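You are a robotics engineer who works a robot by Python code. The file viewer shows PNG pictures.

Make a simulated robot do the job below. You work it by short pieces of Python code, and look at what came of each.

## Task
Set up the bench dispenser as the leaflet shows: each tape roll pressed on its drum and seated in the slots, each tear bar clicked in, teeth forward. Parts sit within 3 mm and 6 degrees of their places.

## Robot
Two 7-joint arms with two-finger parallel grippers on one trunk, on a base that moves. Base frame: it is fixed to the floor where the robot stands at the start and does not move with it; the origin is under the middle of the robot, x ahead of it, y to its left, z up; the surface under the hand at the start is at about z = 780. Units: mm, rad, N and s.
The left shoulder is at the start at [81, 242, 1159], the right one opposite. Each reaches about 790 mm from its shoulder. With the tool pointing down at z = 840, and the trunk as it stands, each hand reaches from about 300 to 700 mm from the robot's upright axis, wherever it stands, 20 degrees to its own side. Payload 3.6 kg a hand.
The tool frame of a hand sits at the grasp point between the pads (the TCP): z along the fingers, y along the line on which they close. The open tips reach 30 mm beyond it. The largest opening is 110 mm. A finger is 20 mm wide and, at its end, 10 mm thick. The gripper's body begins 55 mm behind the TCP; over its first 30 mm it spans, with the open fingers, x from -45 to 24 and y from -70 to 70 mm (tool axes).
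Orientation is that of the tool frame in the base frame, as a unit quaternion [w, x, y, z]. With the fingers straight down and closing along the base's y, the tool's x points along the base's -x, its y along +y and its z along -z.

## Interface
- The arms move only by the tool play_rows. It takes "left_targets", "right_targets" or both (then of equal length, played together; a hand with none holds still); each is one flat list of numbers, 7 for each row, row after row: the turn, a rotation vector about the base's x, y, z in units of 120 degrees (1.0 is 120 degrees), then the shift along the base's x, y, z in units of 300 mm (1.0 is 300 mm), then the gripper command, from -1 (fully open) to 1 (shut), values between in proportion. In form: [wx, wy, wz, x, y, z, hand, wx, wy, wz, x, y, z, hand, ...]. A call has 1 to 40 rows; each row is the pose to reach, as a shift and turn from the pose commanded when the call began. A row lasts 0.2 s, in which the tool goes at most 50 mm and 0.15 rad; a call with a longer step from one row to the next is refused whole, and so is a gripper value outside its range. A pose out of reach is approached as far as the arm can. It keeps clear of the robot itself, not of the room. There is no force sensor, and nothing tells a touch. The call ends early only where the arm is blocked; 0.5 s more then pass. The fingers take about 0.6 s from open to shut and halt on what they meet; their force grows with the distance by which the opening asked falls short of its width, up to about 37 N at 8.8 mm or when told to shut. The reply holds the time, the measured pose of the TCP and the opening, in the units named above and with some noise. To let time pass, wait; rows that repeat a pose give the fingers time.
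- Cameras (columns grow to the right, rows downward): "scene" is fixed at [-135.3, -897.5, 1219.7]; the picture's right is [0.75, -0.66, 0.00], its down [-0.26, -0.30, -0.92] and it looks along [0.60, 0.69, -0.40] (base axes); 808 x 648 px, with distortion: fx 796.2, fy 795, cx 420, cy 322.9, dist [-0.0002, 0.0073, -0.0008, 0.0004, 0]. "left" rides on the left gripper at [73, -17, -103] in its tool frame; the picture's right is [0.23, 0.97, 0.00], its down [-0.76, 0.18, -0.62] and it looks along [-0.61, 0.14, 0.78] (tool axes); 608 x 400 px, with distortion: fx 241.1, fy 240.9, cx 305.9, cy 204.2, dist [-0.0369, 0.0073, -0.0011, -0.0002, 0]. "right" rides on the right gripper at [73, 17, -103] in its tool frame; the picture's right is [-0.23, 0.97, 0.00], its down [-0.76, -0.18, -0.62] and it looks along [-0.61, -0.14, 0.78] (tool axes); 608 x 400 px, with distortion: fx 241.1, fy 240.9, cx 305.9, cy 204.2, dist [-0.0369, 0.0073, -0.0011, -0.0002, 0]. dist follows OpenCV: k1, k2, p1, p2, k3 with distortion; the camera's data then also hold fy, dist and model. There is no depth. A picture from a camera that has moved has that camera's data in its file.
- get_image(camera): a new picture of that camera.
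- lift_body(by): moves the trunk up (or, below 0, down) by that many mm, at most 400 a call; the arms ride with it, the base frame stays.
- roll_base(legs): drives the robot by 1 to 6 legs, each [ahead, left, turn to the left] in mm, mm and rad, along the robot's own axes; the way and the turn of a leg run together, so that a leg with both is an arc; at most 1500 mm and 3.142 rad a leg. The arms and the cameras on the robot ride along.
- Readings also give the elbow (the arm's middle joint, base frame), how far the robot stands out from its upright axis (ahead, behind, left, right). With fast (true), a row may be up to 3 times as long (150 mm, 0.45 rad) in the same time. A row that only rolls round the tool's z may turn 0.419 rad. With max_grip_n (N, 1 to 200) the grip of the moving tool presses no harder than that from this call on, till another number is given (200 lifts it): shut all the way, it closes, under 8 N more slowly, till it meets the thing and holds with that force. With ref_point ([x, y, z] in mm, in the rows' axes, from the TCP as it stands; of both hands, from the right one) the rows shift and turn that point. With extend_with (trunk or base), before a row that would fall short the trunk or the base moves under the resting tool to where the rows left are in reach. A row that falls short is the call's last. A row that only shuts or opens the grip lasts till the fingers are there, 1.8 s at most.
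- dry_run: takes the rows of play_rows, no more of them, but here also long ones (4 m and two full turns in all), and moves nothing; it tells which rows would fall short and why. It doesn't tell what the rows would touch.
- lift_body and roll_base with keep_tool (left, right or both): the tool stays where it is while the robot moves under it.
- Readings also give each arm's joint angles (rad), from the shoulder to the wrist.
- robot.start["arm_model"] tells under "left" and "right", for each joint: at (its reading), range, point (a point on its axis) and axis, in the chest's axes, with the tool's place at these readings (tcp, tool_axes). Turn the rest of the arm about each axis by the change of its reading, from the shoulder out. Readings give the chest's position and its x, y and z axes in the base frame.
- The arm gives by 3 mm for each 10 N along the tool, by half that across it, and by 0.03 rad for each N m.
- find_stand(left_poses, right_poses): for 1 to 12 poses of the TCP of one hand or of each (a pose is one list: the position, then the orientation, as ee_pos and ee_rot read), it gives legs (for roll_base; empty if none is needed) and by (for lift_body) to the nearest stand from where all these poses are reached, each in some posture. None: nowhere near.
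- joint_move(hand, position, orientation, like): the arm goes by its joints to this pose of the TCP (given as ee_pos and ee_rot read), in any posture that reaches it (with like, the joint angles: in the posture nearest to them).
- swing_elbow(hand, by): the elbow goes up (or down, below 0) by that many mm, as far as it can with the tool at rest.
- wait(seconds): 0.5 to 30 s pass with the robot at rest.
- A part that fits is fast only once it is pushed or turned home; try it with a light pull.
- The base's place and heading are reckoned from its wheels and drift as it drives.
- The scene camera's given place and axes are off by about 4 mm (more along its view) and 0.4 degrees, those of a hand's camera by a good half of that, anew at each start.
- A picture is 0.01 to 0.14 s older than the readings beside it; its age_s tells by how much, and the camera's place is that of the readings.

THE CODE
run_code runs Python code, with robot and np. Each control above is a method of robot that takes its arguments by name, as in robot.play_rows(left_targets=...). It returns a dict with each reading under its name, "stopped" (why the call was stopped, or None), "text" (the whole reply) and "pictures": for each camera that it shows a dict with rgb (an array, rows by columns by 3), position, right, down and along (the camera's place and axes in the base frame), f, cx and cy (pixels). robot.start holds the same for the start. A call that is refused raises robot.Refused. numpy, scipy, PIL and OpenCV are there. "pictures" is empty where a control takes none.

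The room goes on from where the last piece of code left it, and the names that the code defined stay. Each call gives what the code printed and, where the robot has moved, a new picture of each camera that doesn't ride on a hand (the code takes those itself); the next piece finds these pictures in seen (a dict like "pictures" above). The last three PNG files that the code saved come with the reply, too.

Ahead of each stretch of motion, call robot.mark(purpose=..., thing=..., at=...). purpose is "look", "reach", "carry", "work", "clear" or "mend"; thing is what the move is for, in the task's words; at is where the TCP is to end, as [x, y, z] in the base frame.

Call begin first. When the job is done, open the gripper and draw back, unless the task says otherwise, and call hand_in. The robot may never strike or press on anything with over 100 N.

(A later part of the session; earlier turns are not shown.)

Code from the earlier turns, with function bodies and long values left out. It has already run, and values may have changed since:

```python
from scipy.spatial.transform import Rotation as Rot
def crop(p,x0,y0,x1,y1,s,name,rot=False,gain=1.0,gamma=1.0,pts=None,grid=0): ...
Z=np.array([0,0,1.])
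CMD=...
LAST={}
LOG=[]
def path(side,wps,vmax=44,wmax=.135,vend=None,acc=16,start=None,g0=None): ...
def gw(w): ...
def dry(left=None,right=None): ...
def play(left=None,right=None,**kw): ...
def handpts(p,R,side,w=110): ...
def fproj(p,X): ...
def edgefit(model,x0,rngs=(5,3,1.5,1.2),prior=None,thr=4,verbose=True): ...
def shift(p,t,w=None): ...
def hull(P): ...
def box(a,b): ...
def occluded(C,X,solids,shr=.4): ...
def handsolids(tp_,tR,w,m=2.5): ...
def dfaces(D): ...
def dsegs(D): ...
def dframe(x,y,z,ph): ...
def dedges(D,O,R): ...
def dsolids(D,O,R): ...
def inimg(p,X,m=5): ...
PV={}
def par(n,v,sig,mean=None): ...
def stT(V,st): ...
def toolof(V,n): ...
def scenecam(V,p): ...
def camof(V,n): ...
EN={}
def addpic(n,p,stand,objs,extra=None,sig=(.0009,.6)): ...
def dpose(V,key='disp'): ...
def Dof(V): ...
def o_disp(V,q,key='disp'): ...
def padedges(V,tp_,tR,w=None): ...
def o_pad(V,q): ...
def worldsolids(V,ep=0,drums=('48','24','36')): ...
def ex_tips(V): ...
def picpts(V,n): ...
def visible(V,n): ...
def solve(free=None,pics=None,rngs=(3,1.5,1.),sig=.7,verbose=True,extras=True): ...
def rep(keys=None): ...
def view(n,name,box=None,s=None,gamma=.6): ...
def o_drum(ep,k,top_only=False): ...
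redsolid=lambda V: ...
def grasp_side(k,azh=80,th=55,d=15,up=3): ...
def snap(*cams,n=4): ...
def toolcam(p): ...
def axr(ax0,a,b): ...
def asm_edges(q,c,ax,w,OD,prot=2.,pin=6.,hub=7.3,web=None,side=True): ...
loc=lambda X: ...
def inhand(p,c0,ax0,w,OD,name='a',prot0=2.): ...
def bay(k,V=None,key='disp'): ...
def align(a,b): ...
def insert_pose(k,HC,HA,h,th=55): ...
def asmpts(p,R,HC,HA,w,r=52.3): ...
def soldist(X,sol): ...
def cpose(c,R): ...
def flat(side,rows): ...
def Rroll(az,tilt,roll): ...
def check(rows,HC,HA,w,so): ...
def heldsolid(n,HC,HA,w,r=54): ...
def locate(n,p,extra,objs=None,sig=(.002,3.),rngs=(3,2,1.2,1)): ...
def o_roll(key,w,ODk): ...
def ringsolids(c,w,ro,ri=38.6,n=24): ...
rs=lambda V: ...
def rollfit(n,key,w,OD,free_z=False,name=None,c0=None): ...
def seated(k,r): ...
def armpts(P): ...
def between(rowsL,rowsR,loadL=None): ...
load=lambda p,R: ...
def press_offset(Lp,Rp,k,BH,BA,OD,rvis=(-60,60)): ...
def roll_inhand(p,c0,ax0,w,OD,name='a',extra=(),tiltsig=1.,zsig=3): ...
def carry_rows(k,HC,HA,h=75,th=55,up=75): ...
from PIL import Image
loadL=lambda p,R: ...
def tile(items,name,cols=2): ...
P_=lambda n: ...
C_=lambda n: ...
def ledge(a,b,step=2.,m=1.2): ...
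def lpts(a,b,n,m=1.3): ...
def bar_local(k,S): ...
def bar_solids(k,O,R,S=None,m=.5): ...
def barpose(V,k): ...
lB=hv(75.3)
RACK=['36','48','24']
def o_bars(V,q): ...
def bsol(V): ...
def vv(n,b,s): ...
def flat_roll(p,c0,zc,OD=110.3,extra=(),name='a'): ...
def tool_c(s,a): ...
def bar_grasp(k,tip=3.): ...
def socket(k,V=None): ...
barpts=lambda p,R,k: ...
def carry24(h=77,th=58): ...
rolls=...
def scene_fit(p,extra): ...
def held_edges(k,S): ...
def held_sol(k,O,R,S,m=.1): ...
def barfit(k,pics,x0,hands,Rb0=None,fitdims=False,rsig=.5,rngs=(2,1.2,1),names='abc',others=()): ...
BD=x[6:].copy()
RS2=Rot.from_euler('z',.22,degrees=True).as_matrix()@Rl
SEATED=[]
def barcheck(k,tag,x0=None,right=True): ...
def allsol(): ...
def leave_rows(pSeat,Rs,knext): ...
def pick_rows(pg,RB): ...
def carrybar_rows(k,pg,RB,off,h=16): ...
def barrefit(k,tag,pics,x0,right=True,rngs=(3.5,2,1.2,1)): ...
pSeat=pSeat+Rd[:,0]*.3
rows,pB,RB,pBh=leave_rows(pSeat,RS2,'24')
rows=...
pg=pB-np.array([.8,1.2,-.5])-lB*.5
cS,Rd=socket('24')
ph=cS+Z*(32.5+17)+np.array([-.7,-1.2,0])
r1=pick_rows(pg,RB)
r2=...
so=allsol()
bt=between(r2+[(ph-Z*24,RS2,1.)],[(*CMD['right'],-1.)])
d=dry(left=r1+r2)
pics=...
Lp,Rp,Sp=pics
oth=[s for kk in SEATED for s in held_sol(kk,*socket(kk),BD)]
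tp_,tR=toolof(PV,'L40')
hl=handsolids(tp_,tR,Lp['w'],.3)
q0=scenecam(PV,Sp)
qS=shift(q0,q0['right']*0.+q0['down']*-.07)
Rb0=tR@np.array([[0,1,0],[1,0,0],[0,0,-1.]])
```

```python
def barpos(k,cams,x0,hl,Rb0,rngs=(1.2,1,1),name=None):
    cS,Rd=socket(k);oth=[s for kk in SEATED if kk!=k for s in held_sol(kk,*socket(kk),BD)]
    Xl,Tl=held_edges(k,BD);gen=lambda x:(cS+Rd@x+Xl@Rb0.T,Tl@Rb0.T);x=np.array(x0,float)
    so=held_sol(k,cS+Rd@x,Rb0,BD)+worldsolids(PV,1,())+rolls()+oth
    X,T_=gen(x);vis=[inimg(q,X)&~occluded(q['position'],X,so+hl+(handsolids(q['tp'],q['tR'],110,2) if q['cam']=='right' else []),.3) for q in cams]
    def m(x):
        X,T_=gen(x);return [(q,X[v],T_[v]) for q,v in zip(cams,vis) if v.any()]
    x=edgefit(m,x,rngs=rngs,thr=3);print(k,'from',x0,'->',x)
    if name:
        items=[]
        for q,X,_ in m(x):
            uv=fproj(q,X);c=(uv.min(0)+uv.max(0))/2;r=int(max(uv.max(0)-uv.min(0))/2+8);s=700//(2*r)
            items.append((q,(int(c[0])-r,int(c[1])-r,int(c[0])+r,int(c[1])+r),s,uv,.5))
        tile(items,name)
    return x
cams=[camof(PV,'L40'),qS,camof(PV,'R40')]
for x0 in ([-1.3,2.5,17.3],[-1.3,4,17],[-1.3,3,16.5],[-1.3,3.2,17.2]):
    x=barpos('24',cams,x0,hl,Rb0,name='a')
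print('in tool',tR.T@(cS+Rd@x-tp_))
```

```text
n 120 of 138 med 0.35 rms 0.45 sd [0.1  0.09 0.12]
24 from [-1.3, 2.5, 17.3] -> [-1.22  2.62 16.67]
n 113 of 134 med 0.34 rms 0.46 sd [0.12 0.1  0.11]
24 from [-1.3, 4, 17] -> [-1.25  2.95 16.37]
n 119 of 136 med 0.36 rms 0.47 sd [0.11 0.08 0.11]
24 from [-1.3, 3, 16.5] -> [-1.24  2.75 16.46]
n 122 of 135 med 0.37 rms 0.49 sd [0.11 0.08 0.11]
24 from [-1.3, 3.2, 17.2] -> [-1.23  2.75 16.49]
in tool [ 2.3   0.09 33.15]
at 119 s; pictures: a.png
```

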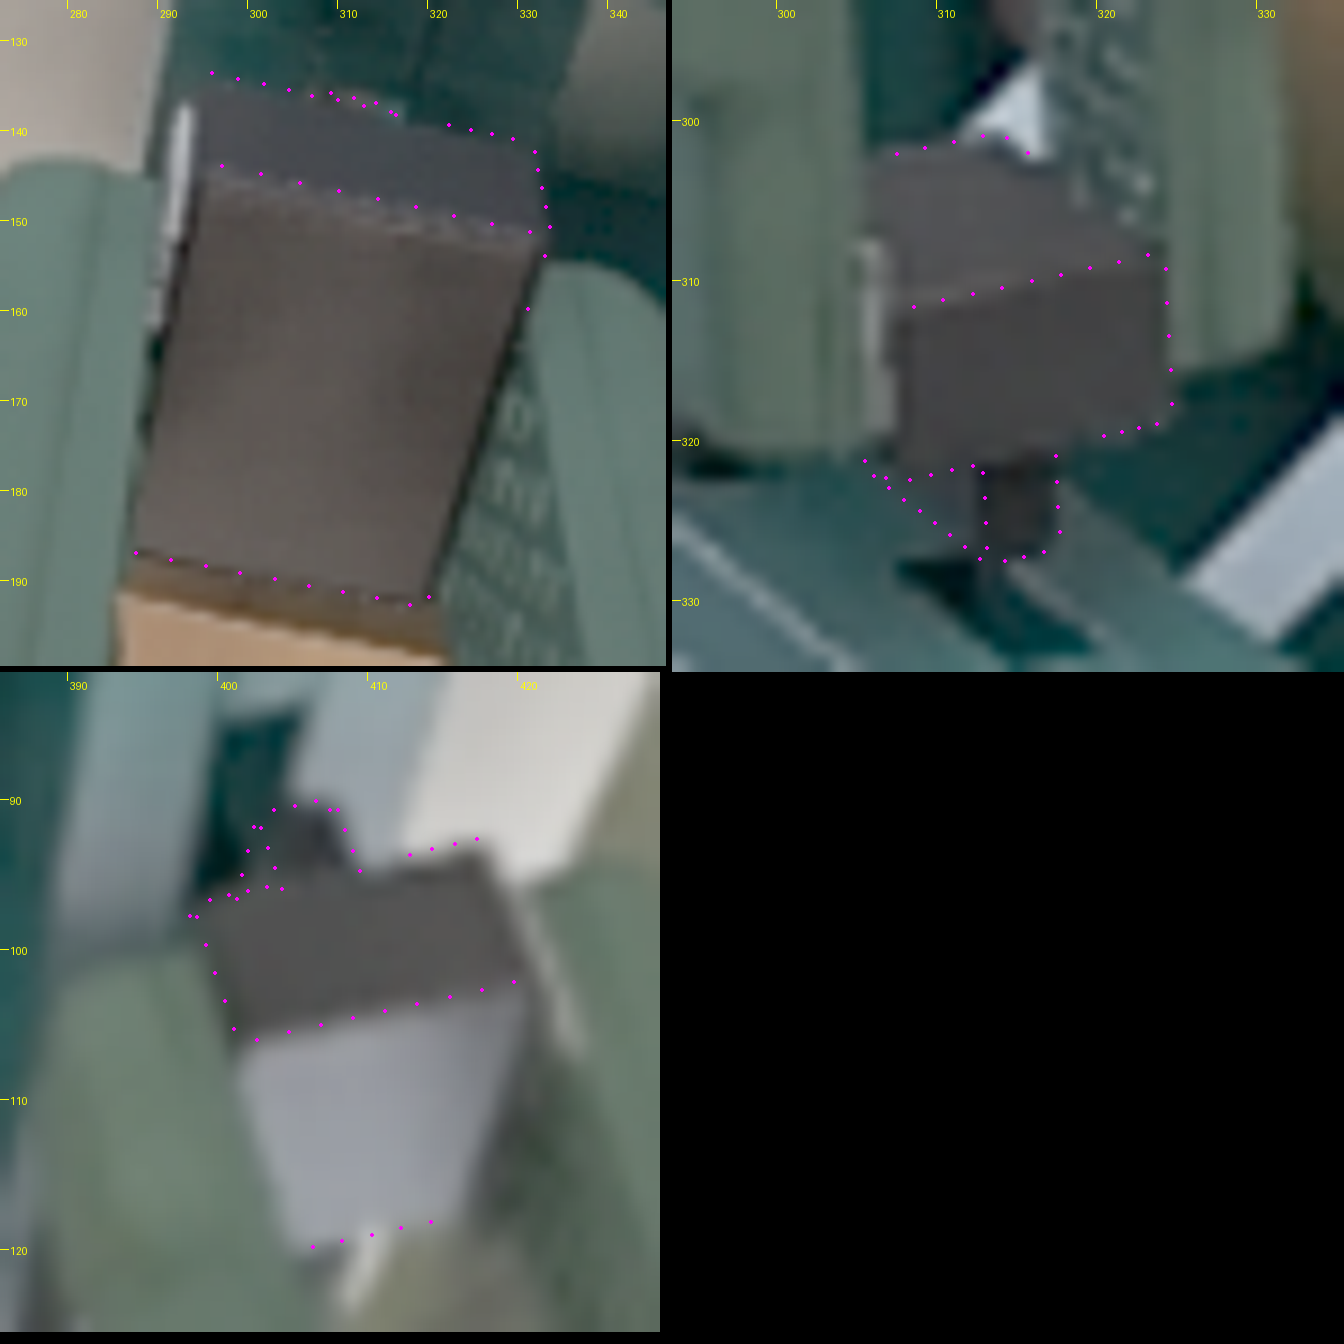

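```python
HB=tR.T@(cS+Rd@x-tp_)
pSeat=CMD['left'][0]-Rd@np.array([x[0]+.15,x[1],x[2]])
robot.mark(purpose='carry',thing='24 mm tear bar',at=[float(v) for v in pSeat])
play(left=[(pSeat+Z*h,RS2,1.) for h in (14.2,12.3)])
def check2(k,tag):
    Lp,Rp,Sp=snap('left','right','scene');oth=[s for kk in SEATED for s in held_sol(kk,*socket(kk),BD)]
    tp_,tR=locate('L'+tag,Lp,lambda V:rolls()+oth+[hull(barpts(*toolof(V,'L'+tag),k))],objs=[o_disp])
    hl=handsolids(tp_,tR,Lp['w'],.3);big=hl+oth+[hull(barpts(tp_,tR,k))]
    q0=scenecam(PV,Sp);qS=shift(q0,q0['down']*-.07)
    addpic('R'+tag,Rp,'C',[o_disp],lambda V:rolls()+big,sig=(.002,3.));solve(free=['n_R'+tag],pics=['R'+tag],rngs=(3,1.5,1),extras=False,verbose=False)
    cS,Rd=socket(k);x0=Rd.T@(tp_+tR@HB-cS)
    return x0,barpos(k,[camof(PV,'L'+tag),qS,camof(PV,'R'+tag)],x0,hl,tR@np.array([[0,1,0],[1,0,0],[0,0,-1.]]),name='a')
xh,x=check2('24','41')
```

```text
left t 120.2 pos [ 323.  -185.6  890.7] err [-0.15 -0.54  1.  ] rot err deg [-0.15  0.17 -0.21] w 21.6 q [1.079, 0.442, -1.471, 2.08, 1.714, -2.066, 0.843] elb [382.4, 95.3, 1064.8]
{'L41': (95, 104, 0.18)}
n_L41 [ 0.    0.02 -0.04 -0.12  1.36 -0.22] +- [0.1  0.11 0.08 0.13 0.16 0.22]
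true-cmd [ 0.02  1.21 -0.45] [-0.19  0.21 -0.19]
n 121 of 137 med 0.34 rms 0.43 sd [0.09 0.08 0.11]
24 from [ 0.39 -0.68 11.69] -> [ 0.33 -0.77 12.03]
at 120 s; pictures: scene, a.png
```

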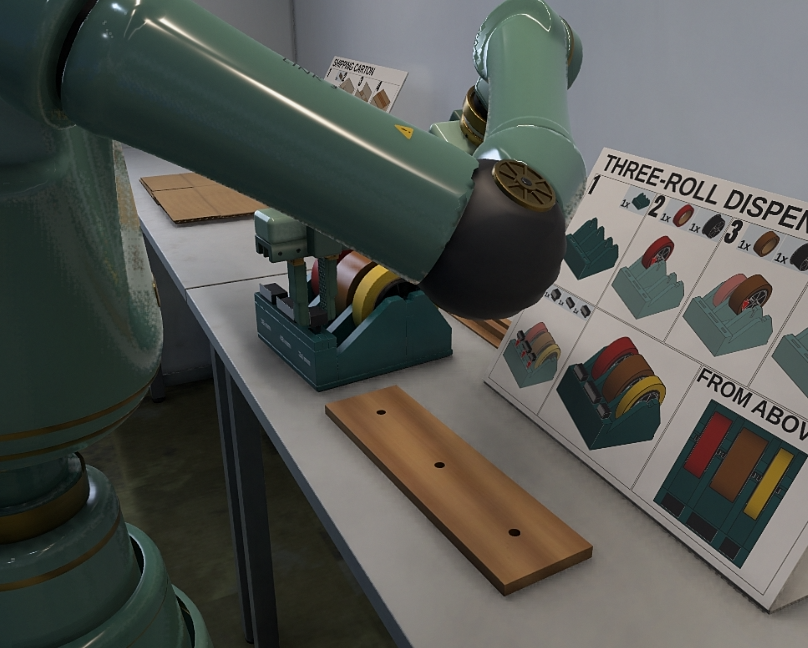

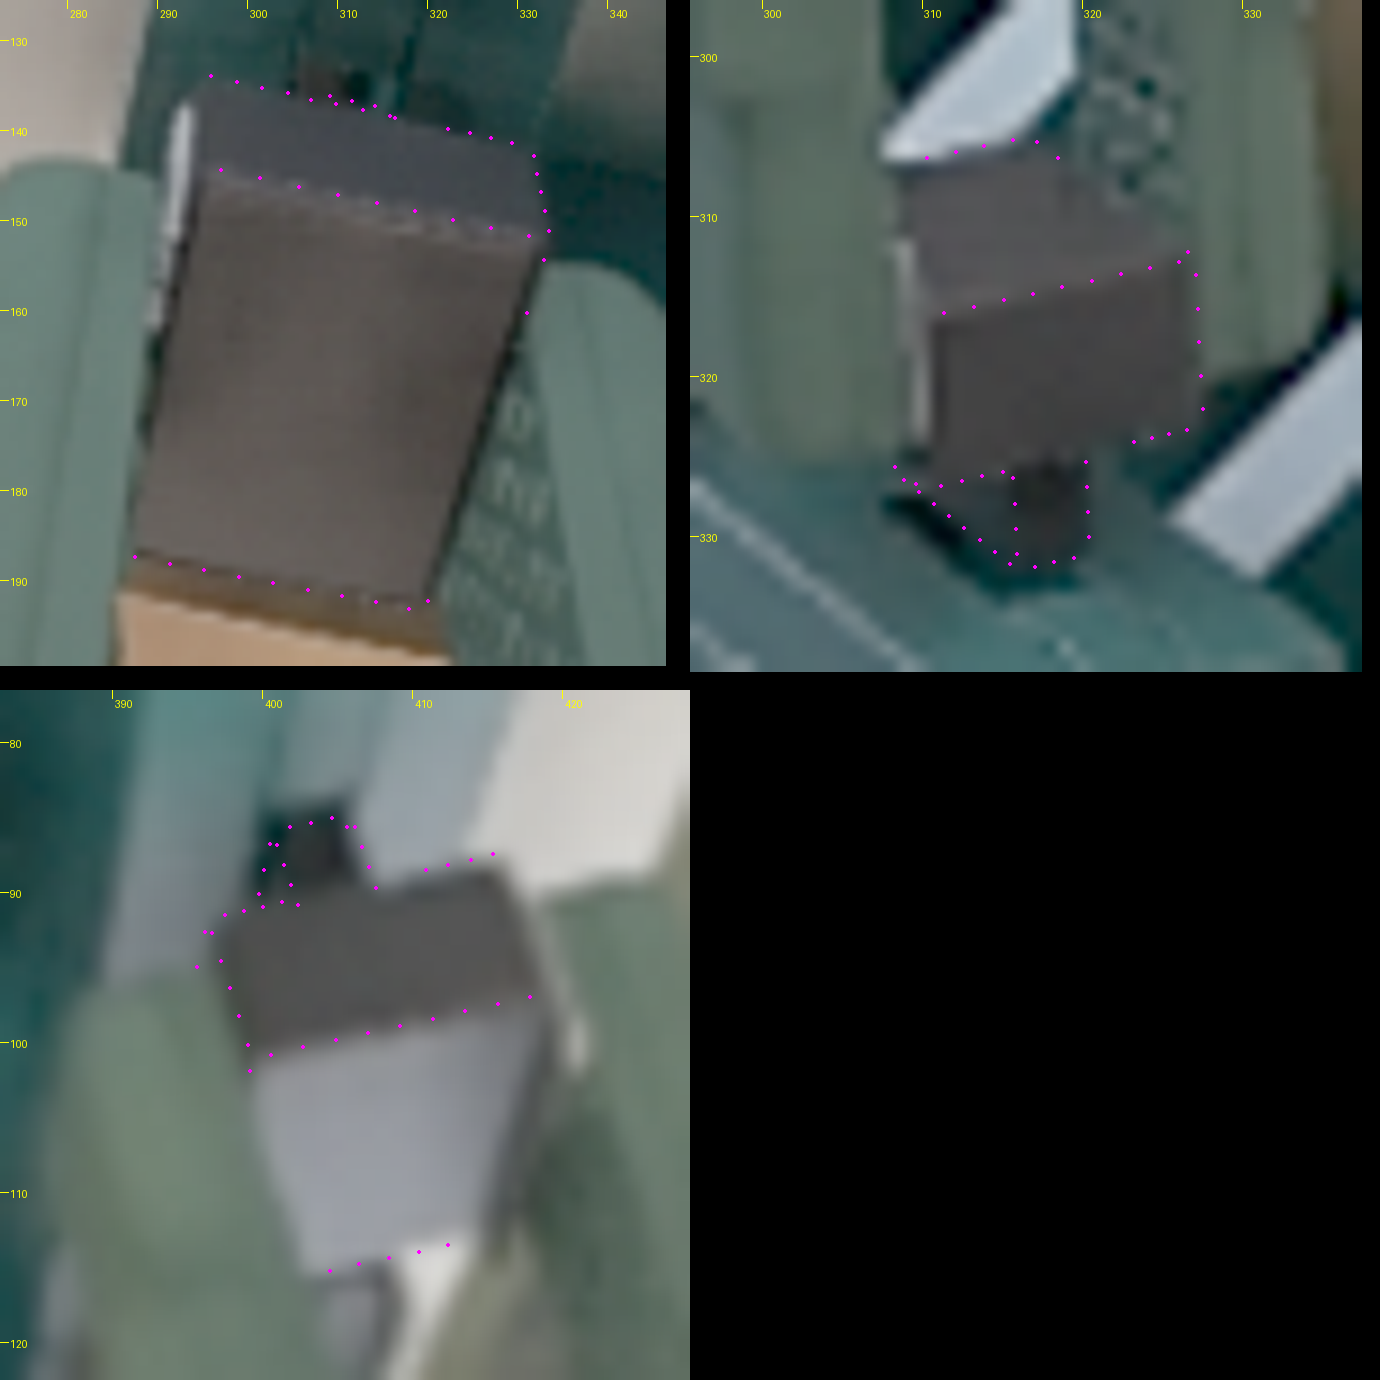

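```python
pSeat=CMD['left'][0]-Rd@np.array([.35,-.6,11.9])
play(left=[(pSeat+Z*h,RS2,1.) for h in (10.8,8.5,6,3.8)])
xh,x=check2('24','42')
if xh[2]<5 and x[2]<5.2:
    robot.mark(purpose='work',thing='24 mm tear bar',at=[float(v) for v in pSeat])
    play(left=[(pSeat+Z*h,RS2,1.) for h in (.5,-2.5,-5,-7)])
    xh,x=check2('24','43')
    if x[2]<1.8:
        play(left=[(pSeat+Z*h,RS2,1.) for h in (-2,1.5,3.3)])
        xh,x=check2('24','44')
```

```text
left t 121.3 pos [ 322.  -185.1  882.9] err [-0.9  -0.69  1.3 ] rot err deg [-0.24  0.1  -0.21] w 21.6 q [1.058, 0.442, -1.477, 2.07, 1.684, -2.054, 0.827] elb [379.1, 100.5, 1059.2]
{'L42': (91, 100, 0.19)}
n_L42 [ 0.02 -0.02 -0.02  0.15  1.47 -1.32] +- [0.1  0.1  0.08 0.11 0.15 0.2 ]
true-cmd [-0.62  1.08 -0.16] [-0.22  0.1  -0.14]
n 89 of 102 med 0.28 rms 0.35 sd [0.12 0.08 0.1 ]
24 from [-0.51 -0.31  3.88] -> [-0.43 -0.41  4.27]
left t 122.3 pos [ 322.8 -185.1  878.5] err [-0.1  -0.69  7.7 ] rot err deg [-0.01 -0.16 -0.12] w 21.6 q [1.049, 0.442, -1.478, 2.061, 1.665, -2.049, 0.817] elb [378.6, 97.9, 1055.6]
{'L43': (90, 91, 0.21)}
n_L43 [ 0.02  0.02 -0.02 -0.68  1.63 -0.07] +- [0.1  0.09 0.08 0.12 0.15 0.19]
true-cmd [-0.23  1.31  7.18] [-0.05 -0.2  -0.12]
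n 90 of 99 med 0.22 rms 0.35 sd [0.11 0.08 0.09]
24 from [0.   0.1  0.44] -> [0.09 0.04 0.74]
left t 123.5 pos [ 322.1 -185.5  881.7] err [-0.8  -1.09  0.6 ] rot err deg [ 0.01  0.16 -0.12] w 21.6 q [1.047, 0.442, -1.466, 2.07, 1.684, -2.068, 0.829] elb [378.6, 97.9, 1055.6]
{'L44': (88, 95, 0.15)}
n_L44 [ 0.02 -0.01 -0.03 -0.44  2.15  0.48] +- [0.1  0.1  0.08 0.12 0.15 0.2 ]
true-cmd [-0.54  1.3   0.43] [-0.08  0.13 -0.09]
n 95 of 106 med 0.29 rms 0.37 sd [0.12 0.08 0.1 ]
24 from [-0.5   0.    3.98] -> [-0.45 -0.02  4.43]
at 123 s; pictures: scene, a.png
```

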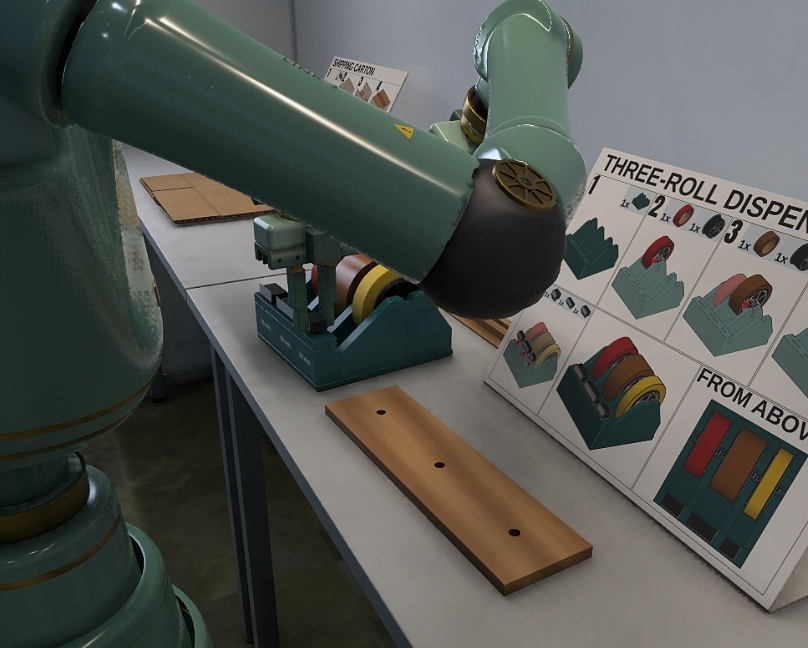

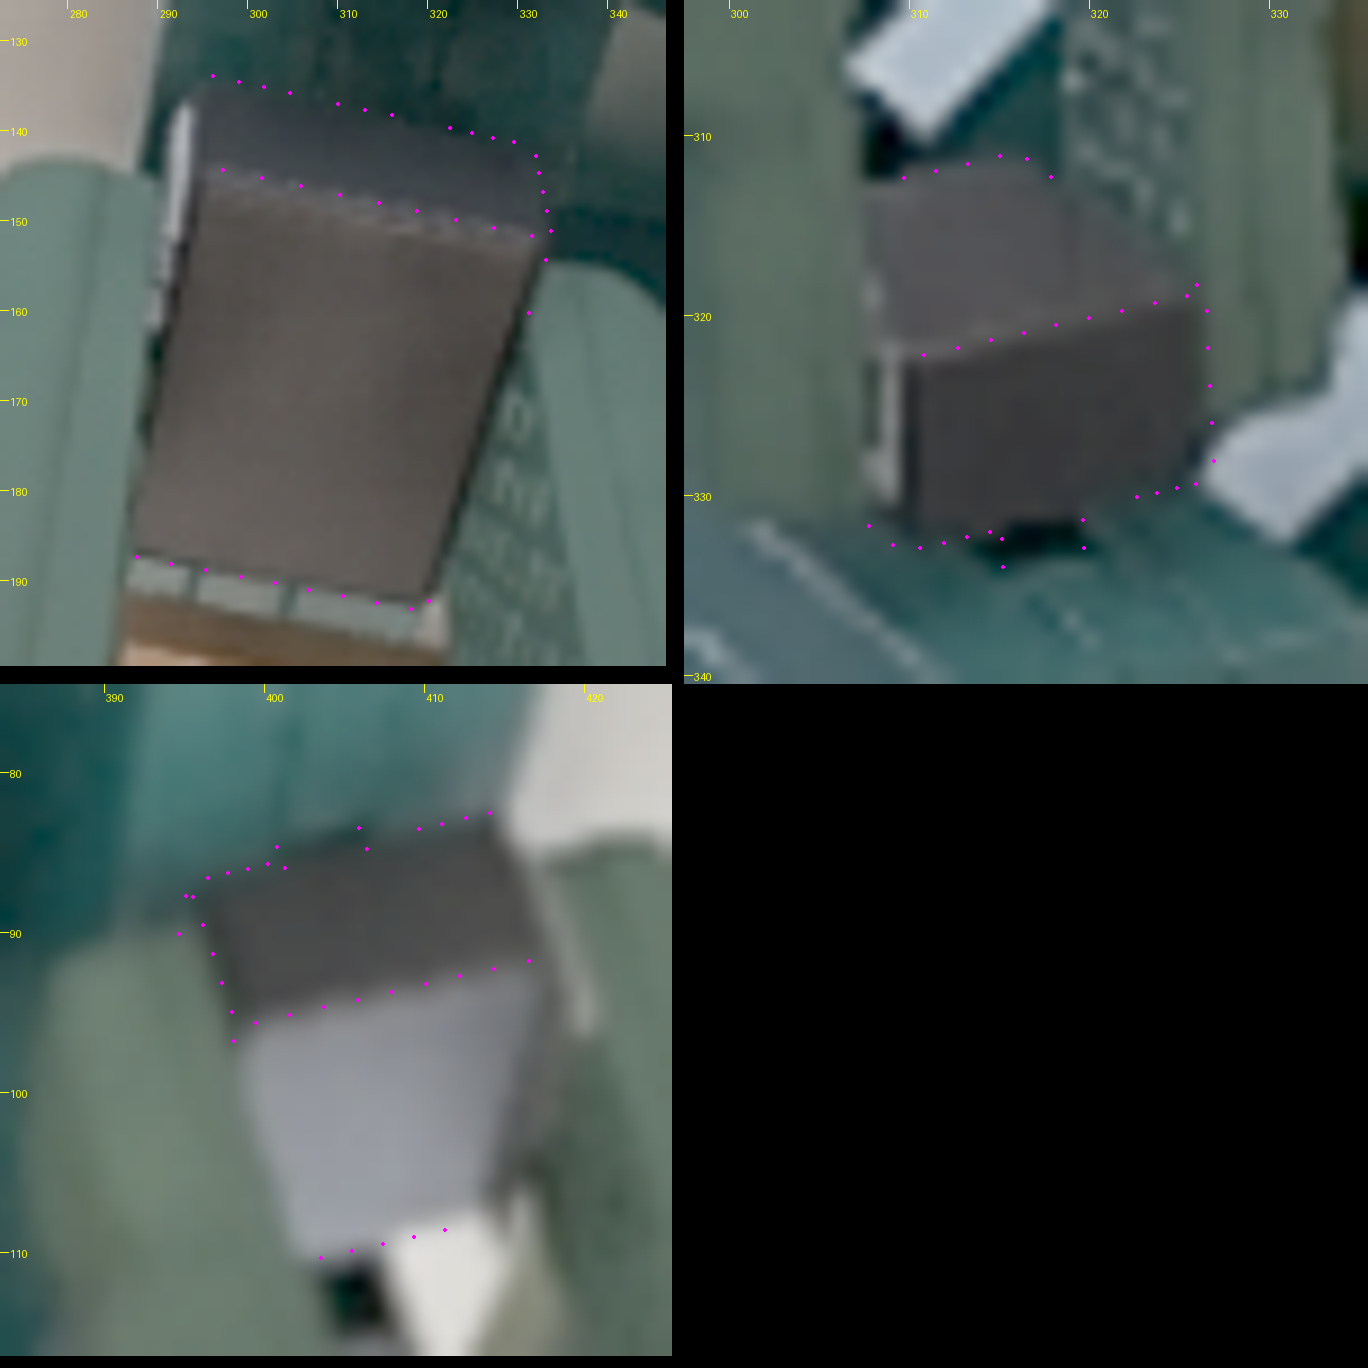

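```python
pSeat=pSeat+Rd[:,0]*.25
robot.mark(purpose='mend',thing='24 mm tear bar',at=[float(v) for v in pSeat])
play(left=[(pSeat+Z*h,RS2,1.) for h in (.3,-3,-6,-8.3,-9.6)])
xh,x=check2('24','45')
if x[2]<1.8:
    robot.mark(purpose='work',thing='24 mm tear bar',at=[float(v) for v in pSeat+Z*1.6])
    play(left=[(pSeat+Z*h,RS2,1.) for h in (-4.5,-1,.8,1.6)])
    xh,x=check2('24','46')
```

```text
left t 124.7 pos [ 323.3 -185.1  879.8] err [ 0.15 -0.65 11.6 ] rot err deg [-0.1  -0.24 -0.21] w 21.6 q [1.038, 0.438, -1.468, 2.056, 1.665, -2.061, 0.815] elb [372.4, 98.6, 1056.4]
{'L45': (84, 90, 0.19)}
n_L45 [ 0.03 -0.   -0.02 -0.85  1.91 -0.77] +- [0.11 0.1  0.09 0.12 0.15 0.21]
true-cmd [-0.23  1.17  9.45] [-0.14 -0.23 -0.17]
n 88 of 99 med 0.24 rms 0.36 sd [0.15 0.08 0.09]
24 from [ 0.29 -0.08  0.1 ] -> [ 0.35 -0.18  0.39]
left t 125.7 pos [ 322.7 -185.3  879.4] err [-0.45 -0.85 -0.  ] rot err deg [ 0.01  0.16 -0.05] w 21.6 q [1.049, 0.438, -1.471, 2.061, 1.679, -2.061, 0.824] elb [377.9, 100.0, 1059.2]
{'L46': (88, 94, 0.16)}
n_L46 [ 0.03 -0.04 -0.04 -0.48  1.28 -0.06] +- [0.1  0.1  0.08 0.12 0.15 0.2 ]
true-cmd [-0.71  0.83 -0.18] [-0.05  0.16 -0.05]
n 87 of 98 med 0.32 rms 0.38 sd [0.13 0.09 0.1 ]
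24 from [-0.36 -0.47  1.67] -> [-0.29 -0.52  2.04]
at 126 s; pictures: scene, a.png
```

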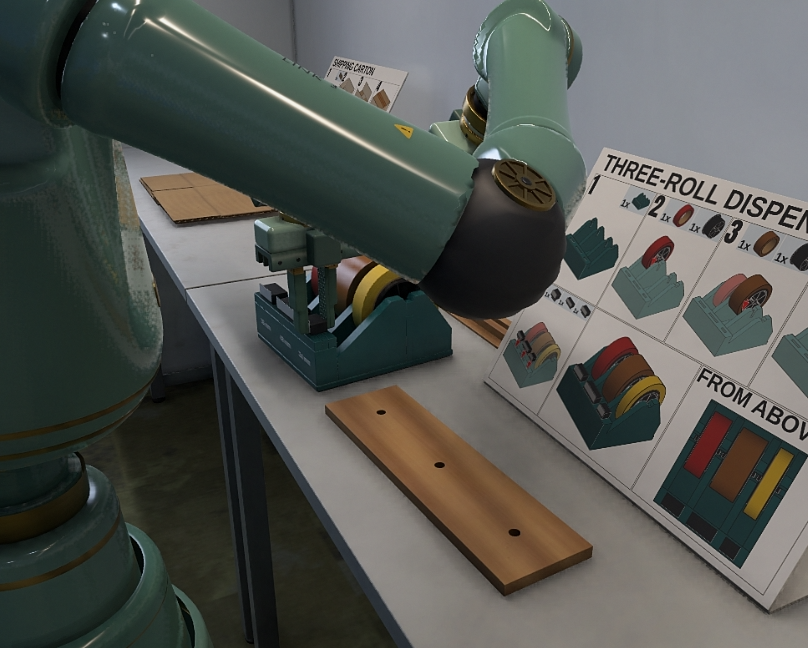

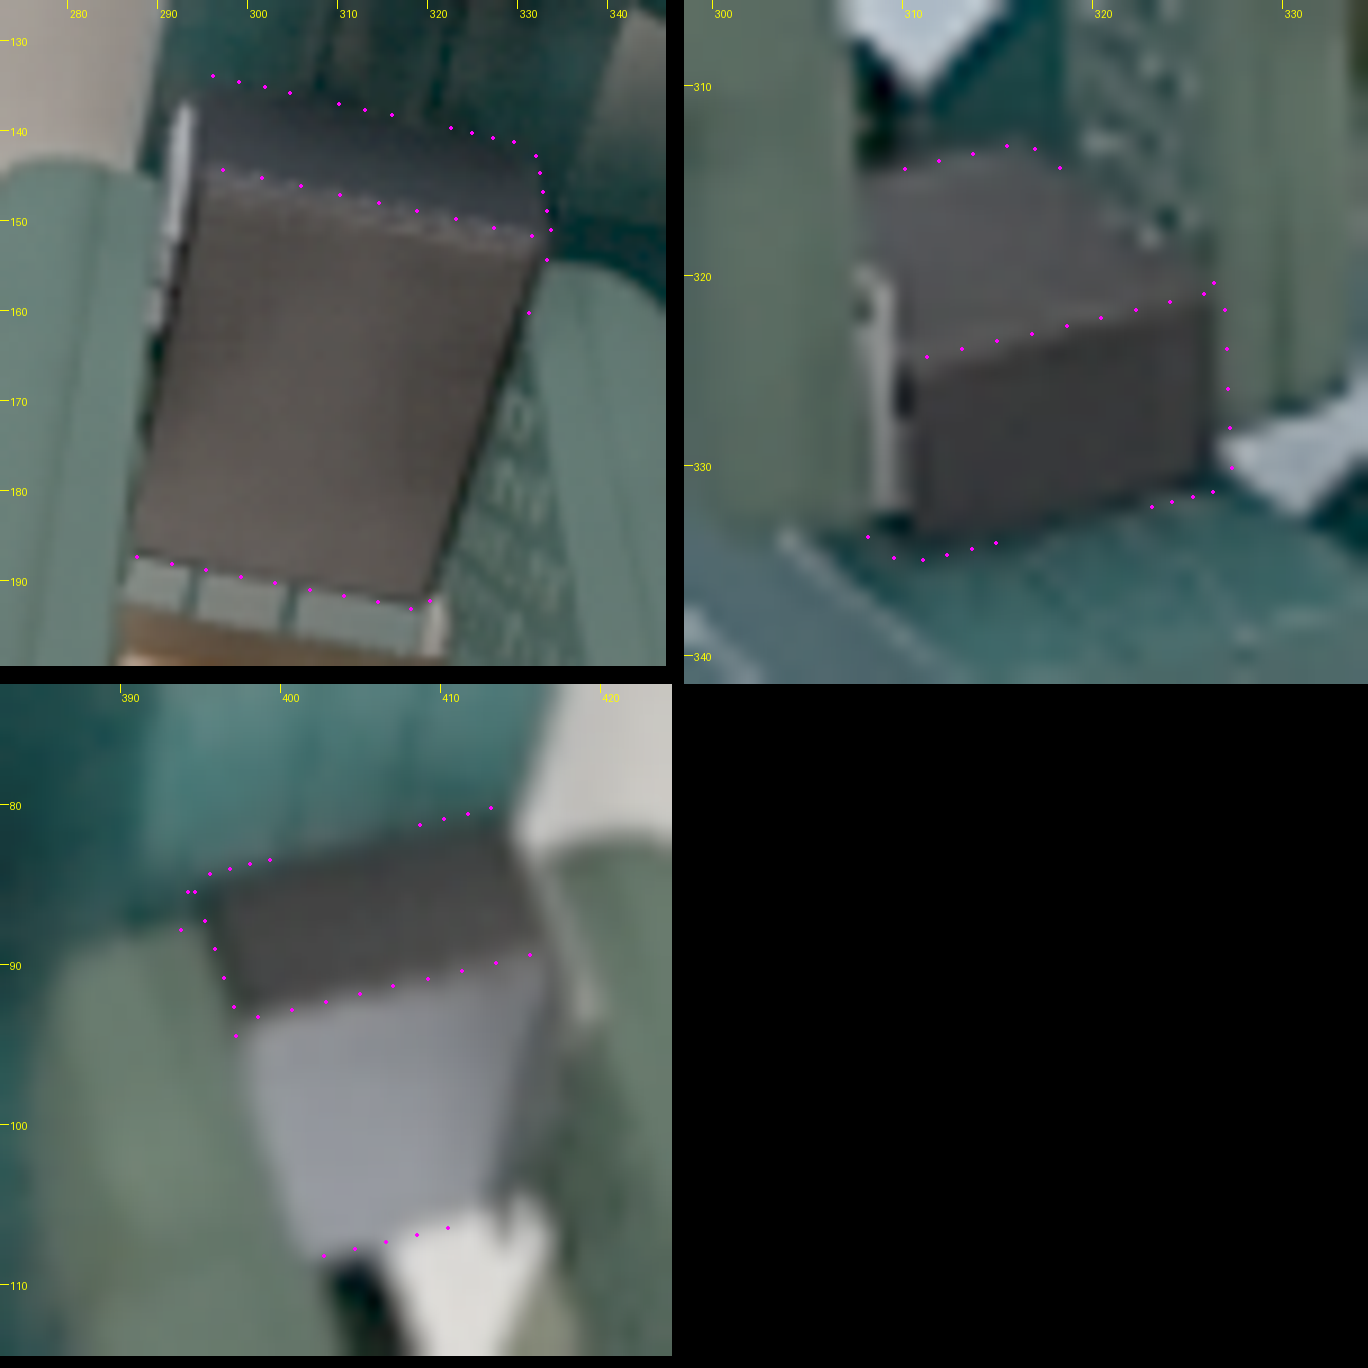

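```python
for r in LOG[-24:]:
    print(r['time'],r['left_ee_pos'],r['left_gripper_width'],r.get('chest position'),np.round(r['chest axes'][0],4) if 'chest axes' in r else None,r['right_ee_pos'],r['stopped'])
print(LAST['text'])
tile([(EN[n]['p'],(270,120,350,210),8) for n in('L42','L43','L45','L46')],'a')
tile([(EN[n]['p'],(380,65,440,125),12) for n in('R42','R43','R45','R46')],'b')
Image.fromarray(EN['R45']['p']['rgb'].astype(np.uint8)).resize((1216,800),Image.LANCZOS).save('c.png')
```

```text
90.0 [339.3, -65.0, 901.7] 21.4 [32.4, -163.3, 1231.0] [ 0.95 -0.28 -0.11] [431.6, -208.8, 929.3] None
91.5 [339.0, -65.0, 901.9] 21.4 [32.1, -163.2, 1231.1] [ 0.95 -0.28 -0.11] [431.3, -208.4, 878.4] None
93.9 [339.2, -65.0, 901.7] 21.4 [32.3, -163.3, 1231.0] [ 0.95 -0.28 -0.11] [416.2, -317.5, 1001.9] None
95.1 [341.1, -65.3, 890.0] 21.4 [32.3, -163.3, 1231.0] [ 0.95 -0.28 -0.11] [417.6, -317.4, 1000.7] None
96.2 [341.8, -65.4, 881.5] 21.4 [32.2, -163.3, 1231.0] [ 0.95 -0.28 -0.11] [417.5, -317.4, 1000.6] None
97.3 [340.8, -65.4, 879.8] 21.4 [30.2, -162.7, 1232.0] [ 0.95 -0.28 -0.11] [415.0, -316.7, 1000.7] None
98.2 [340.8, -65.4, 879.8] 21.4 [33.0, -162.9, 1231.4] [ 0.95 -0.28 -0.11] [418.7, -318.1, 1001.1] None
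98.8 [340.5, -65.1, 879.7] 36.5 [32.6, -162.6, 1231.7] [ 0.95 -0.28 -0.11] [418.6, -317.7, 1001.1] None
101.6 [601.5, -175.9, 863.6] 41.7 [32.7, -162.8, 1231.5] [ 0.95 -0.28 -0.11] [418.6, -317.8, 1001.1] None
103.5 [602.6, -176.0, 828.1] 21.5 [32.7, -162.5, 1231.5] [ 0.95 -0.28 -0.11] [418.6, -317.6, 1001.1] None
106.7 [332.1, -126.9, 893.8] 21.5 [31.6, -162.3, 1232.8] [ 0.95 -0.28 -0.11] [417.3, -316.7, 1001.8] None
107.9 [331.7, -125.1, 880.7] 21.5 [31.7, -162.4, 1232.8] [ 0.95 -0.28 -0.11] [417.3, -316.9, 1001.7] None
108.9 [331.1, -125.9, 877.2] 21.5 [30.4, -161.7, 1233.5] [ 0.95 -0.28 -0.11] [415.8, -316.3, 1001.1] None
109.8 [331.1, -126.0, 877.3] 21.5 [32.6, -162.7, 1231.1] [ 0.95 -0.28 -0.11] [417.2, -317.7, 1000.5] None
110.6 [331.2, -127.5, 877.7] 34.9 [30.7, -160.9, 1232.8] [ 0.95 -0.28 -0.11] [417.1, -317.3, 1000.9] None
113.6 [620.5, -107.1, 864.5] 41.8 [32.4, -163.6, 1231.5] [ 0.95 -0.28 -0.11] [417.3, -317.4, 1000.8] None
115.9 [616.9, -109.4, 828.3] 21.6 [32.3, -163.4, 1231.5] [ 0.95 -0.28 -0.11] [417.2, -317.3, 1000.8] None
119.3 [322.6, -182.0, 894.1] 21.6 [32.4, -163.5, 1231.1] [ 0.95 -0.28 -0.11] [417.2, -317.4, 1000.9] None
120.2 [323.0, -185.6, 890.7] 21.6 [32.4, -163.4, 1231.1] [ 0.95 -0.28 -0.11] [417.2, -317.3, 1000.8] None
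121.3 [322.0, -185.1, 882.9] 21.6 [32.5, -163.5, 1231.1] [ 0.95 -0.28 -0.11] [417.2, -317.4, 1000.8] None
122.3 [322.8, -185.1, 878.5] 21.6 [30.6, -162.4, 1230.9] [ 0.95 -0.28 -0.11] [417.0, -318.0, 1001.7] None
123.5 [322.1, -185.5, 881.7] 21.6 [31.6, -163.2, 1230.7] [ 0.95 -0.28 -0.11] [418.4, -316.2, 999.5] None
124.7 [323.3, -185.1, 879.8] 21.6 [30.6, -162.6, 1230.5] [ 0.95 -0.28 -0.11] [416.8, -316.4, 1000.7] None
125.7 [322.7, -185.3, 879.4] 21.6 [31.8, -162.7, 1231.0] [ 0.95 -0.28 -0.11] [417.8, -318.0, 1001.2] None
time: 125.7
left_ee_pos: [322.7, -185.3, 879.4]
left_ee_rot: [-0.001, 0.757, 0.653, -0.001]
left_gripper_width: 21.6
left_joint angles: [1.049, 0.438, -1.471, 2.061, 1.679, -2.061, 0.824]
left_elbow: [377.9, 100.0, 1059.2]
right_ee_pos: [417.8, -318.0, 1001.2]
right_ee_rot: [0.21, -0.626, 0.728, 0.183]
right_gripper_width: 110.1
right_joint angles: [1.082, 0.489, -0.99, 1.773, 1.96, -1.74, -0.089]
right_elbow: [181.0, -590.8, 1079.0]
left joints allow a turn about the tool's z of: [3.84, -2.094]
trunk travel left (down, up): [-345.0, 418.0]
robot x, y, heading: [-8.8, -148.8, -0.284]
stands out: [529.0, 326.0, 407.0, 440.0]
chest position: [31.8, -162.7, 1231.0]
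chest axes: [[0.9538, -0.2791, -0.1111], [0.2808, 0.9598, -0.0003], [0.1067, -0.0309, 0.9938]]
at 126 s; pictures: a.png, b.png, c.png
```

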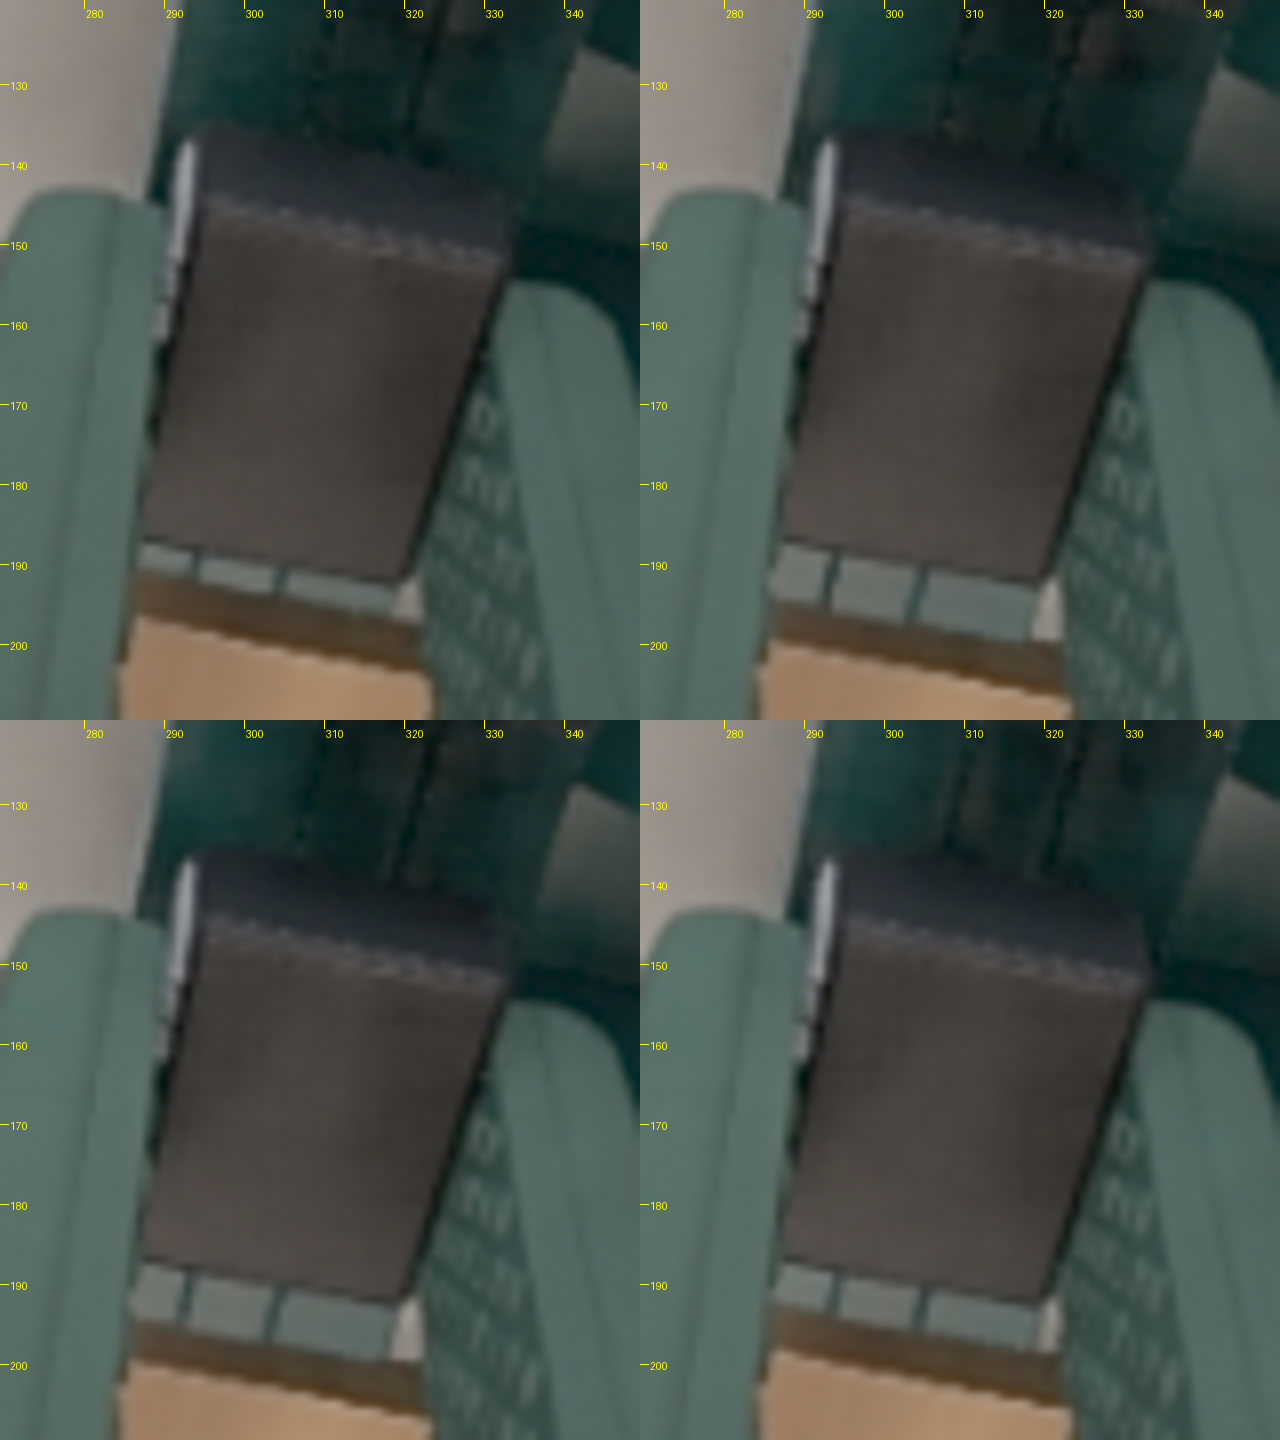

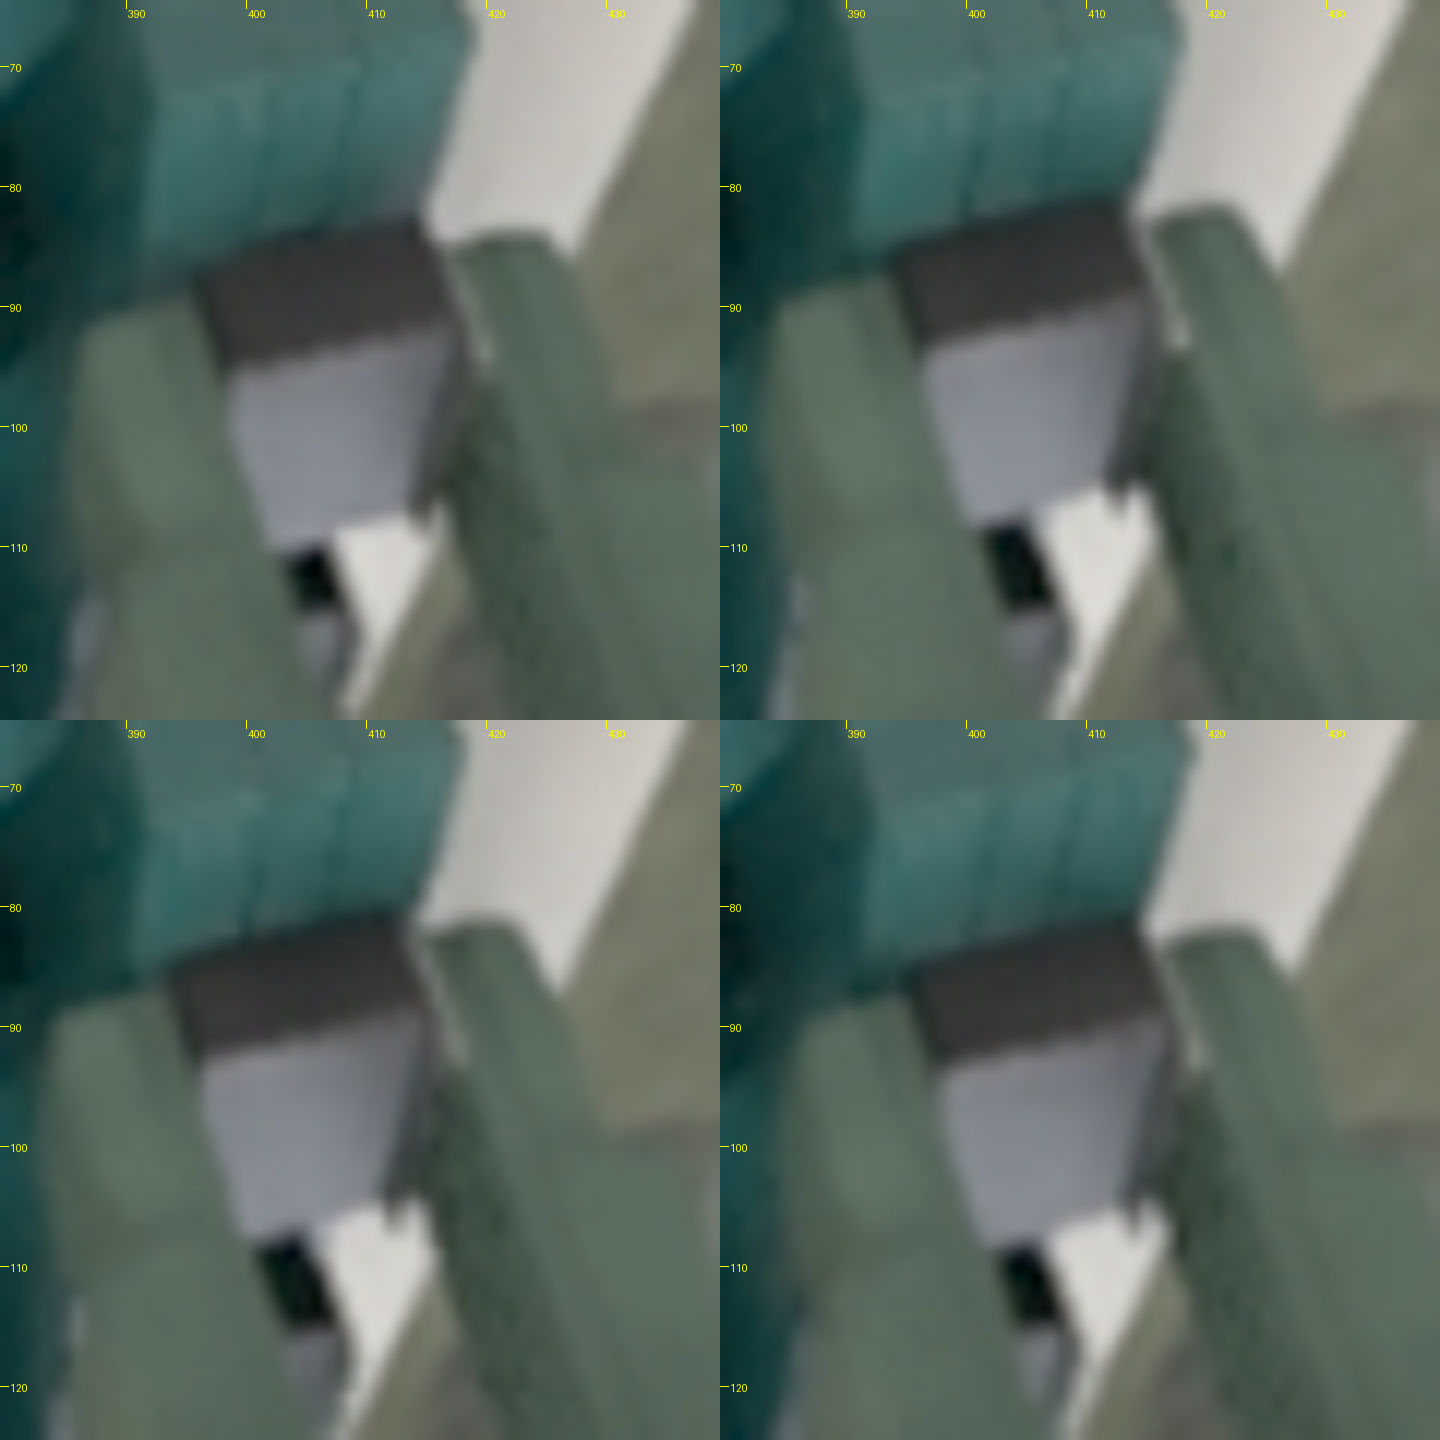

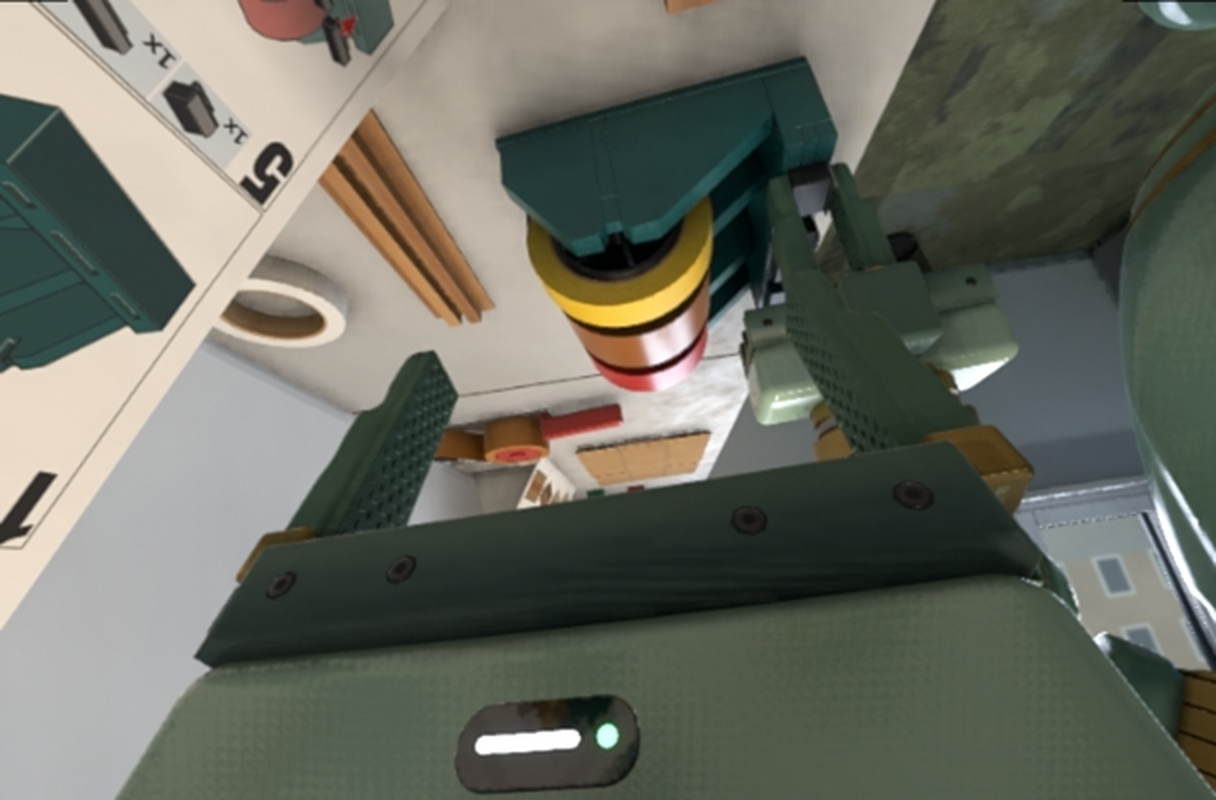

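```python
robot.mark(purpose='mend',thing='24 mm tear bar',at=[float(v) for v in pSeat])
play(left=[(pSeat+Z*h,RS2,1.) for h in (6,14,22,25,24,19,14.5,12.3)])
xh,x=check2('24','47')
```

```text
left t 127.8 pos [ 322.9 -185.5  890.5] err [-0.25 -1.05  0.4 ] rot err deg [-0.14  0.34 -0.21] w 21.6 q [1.082, 0.443, -1.475, 2.084, 1.716, -2.065, 0.845] elb [381.4, 96.8, 1063.8]
{'L47': (91, 106, 0.16)}
n_L47 [-0.02 -0.01 -0.03 -0.06  1.89  0.77] +- [0.1  0.11 0.08 0.12 0.16 0.2 ]
true-cmd [-0.26  1.46  0.06] [-0.18  0.24 -0.17]
n 129 of 137 med 0.33 rms 0.47 sd [0.1  0.07 0.1 ]
24 from [-0.04  0.14 12.6 ] -> [-0.39  0.23 12.92]
at 128 s; pictures: scene, a.png
```

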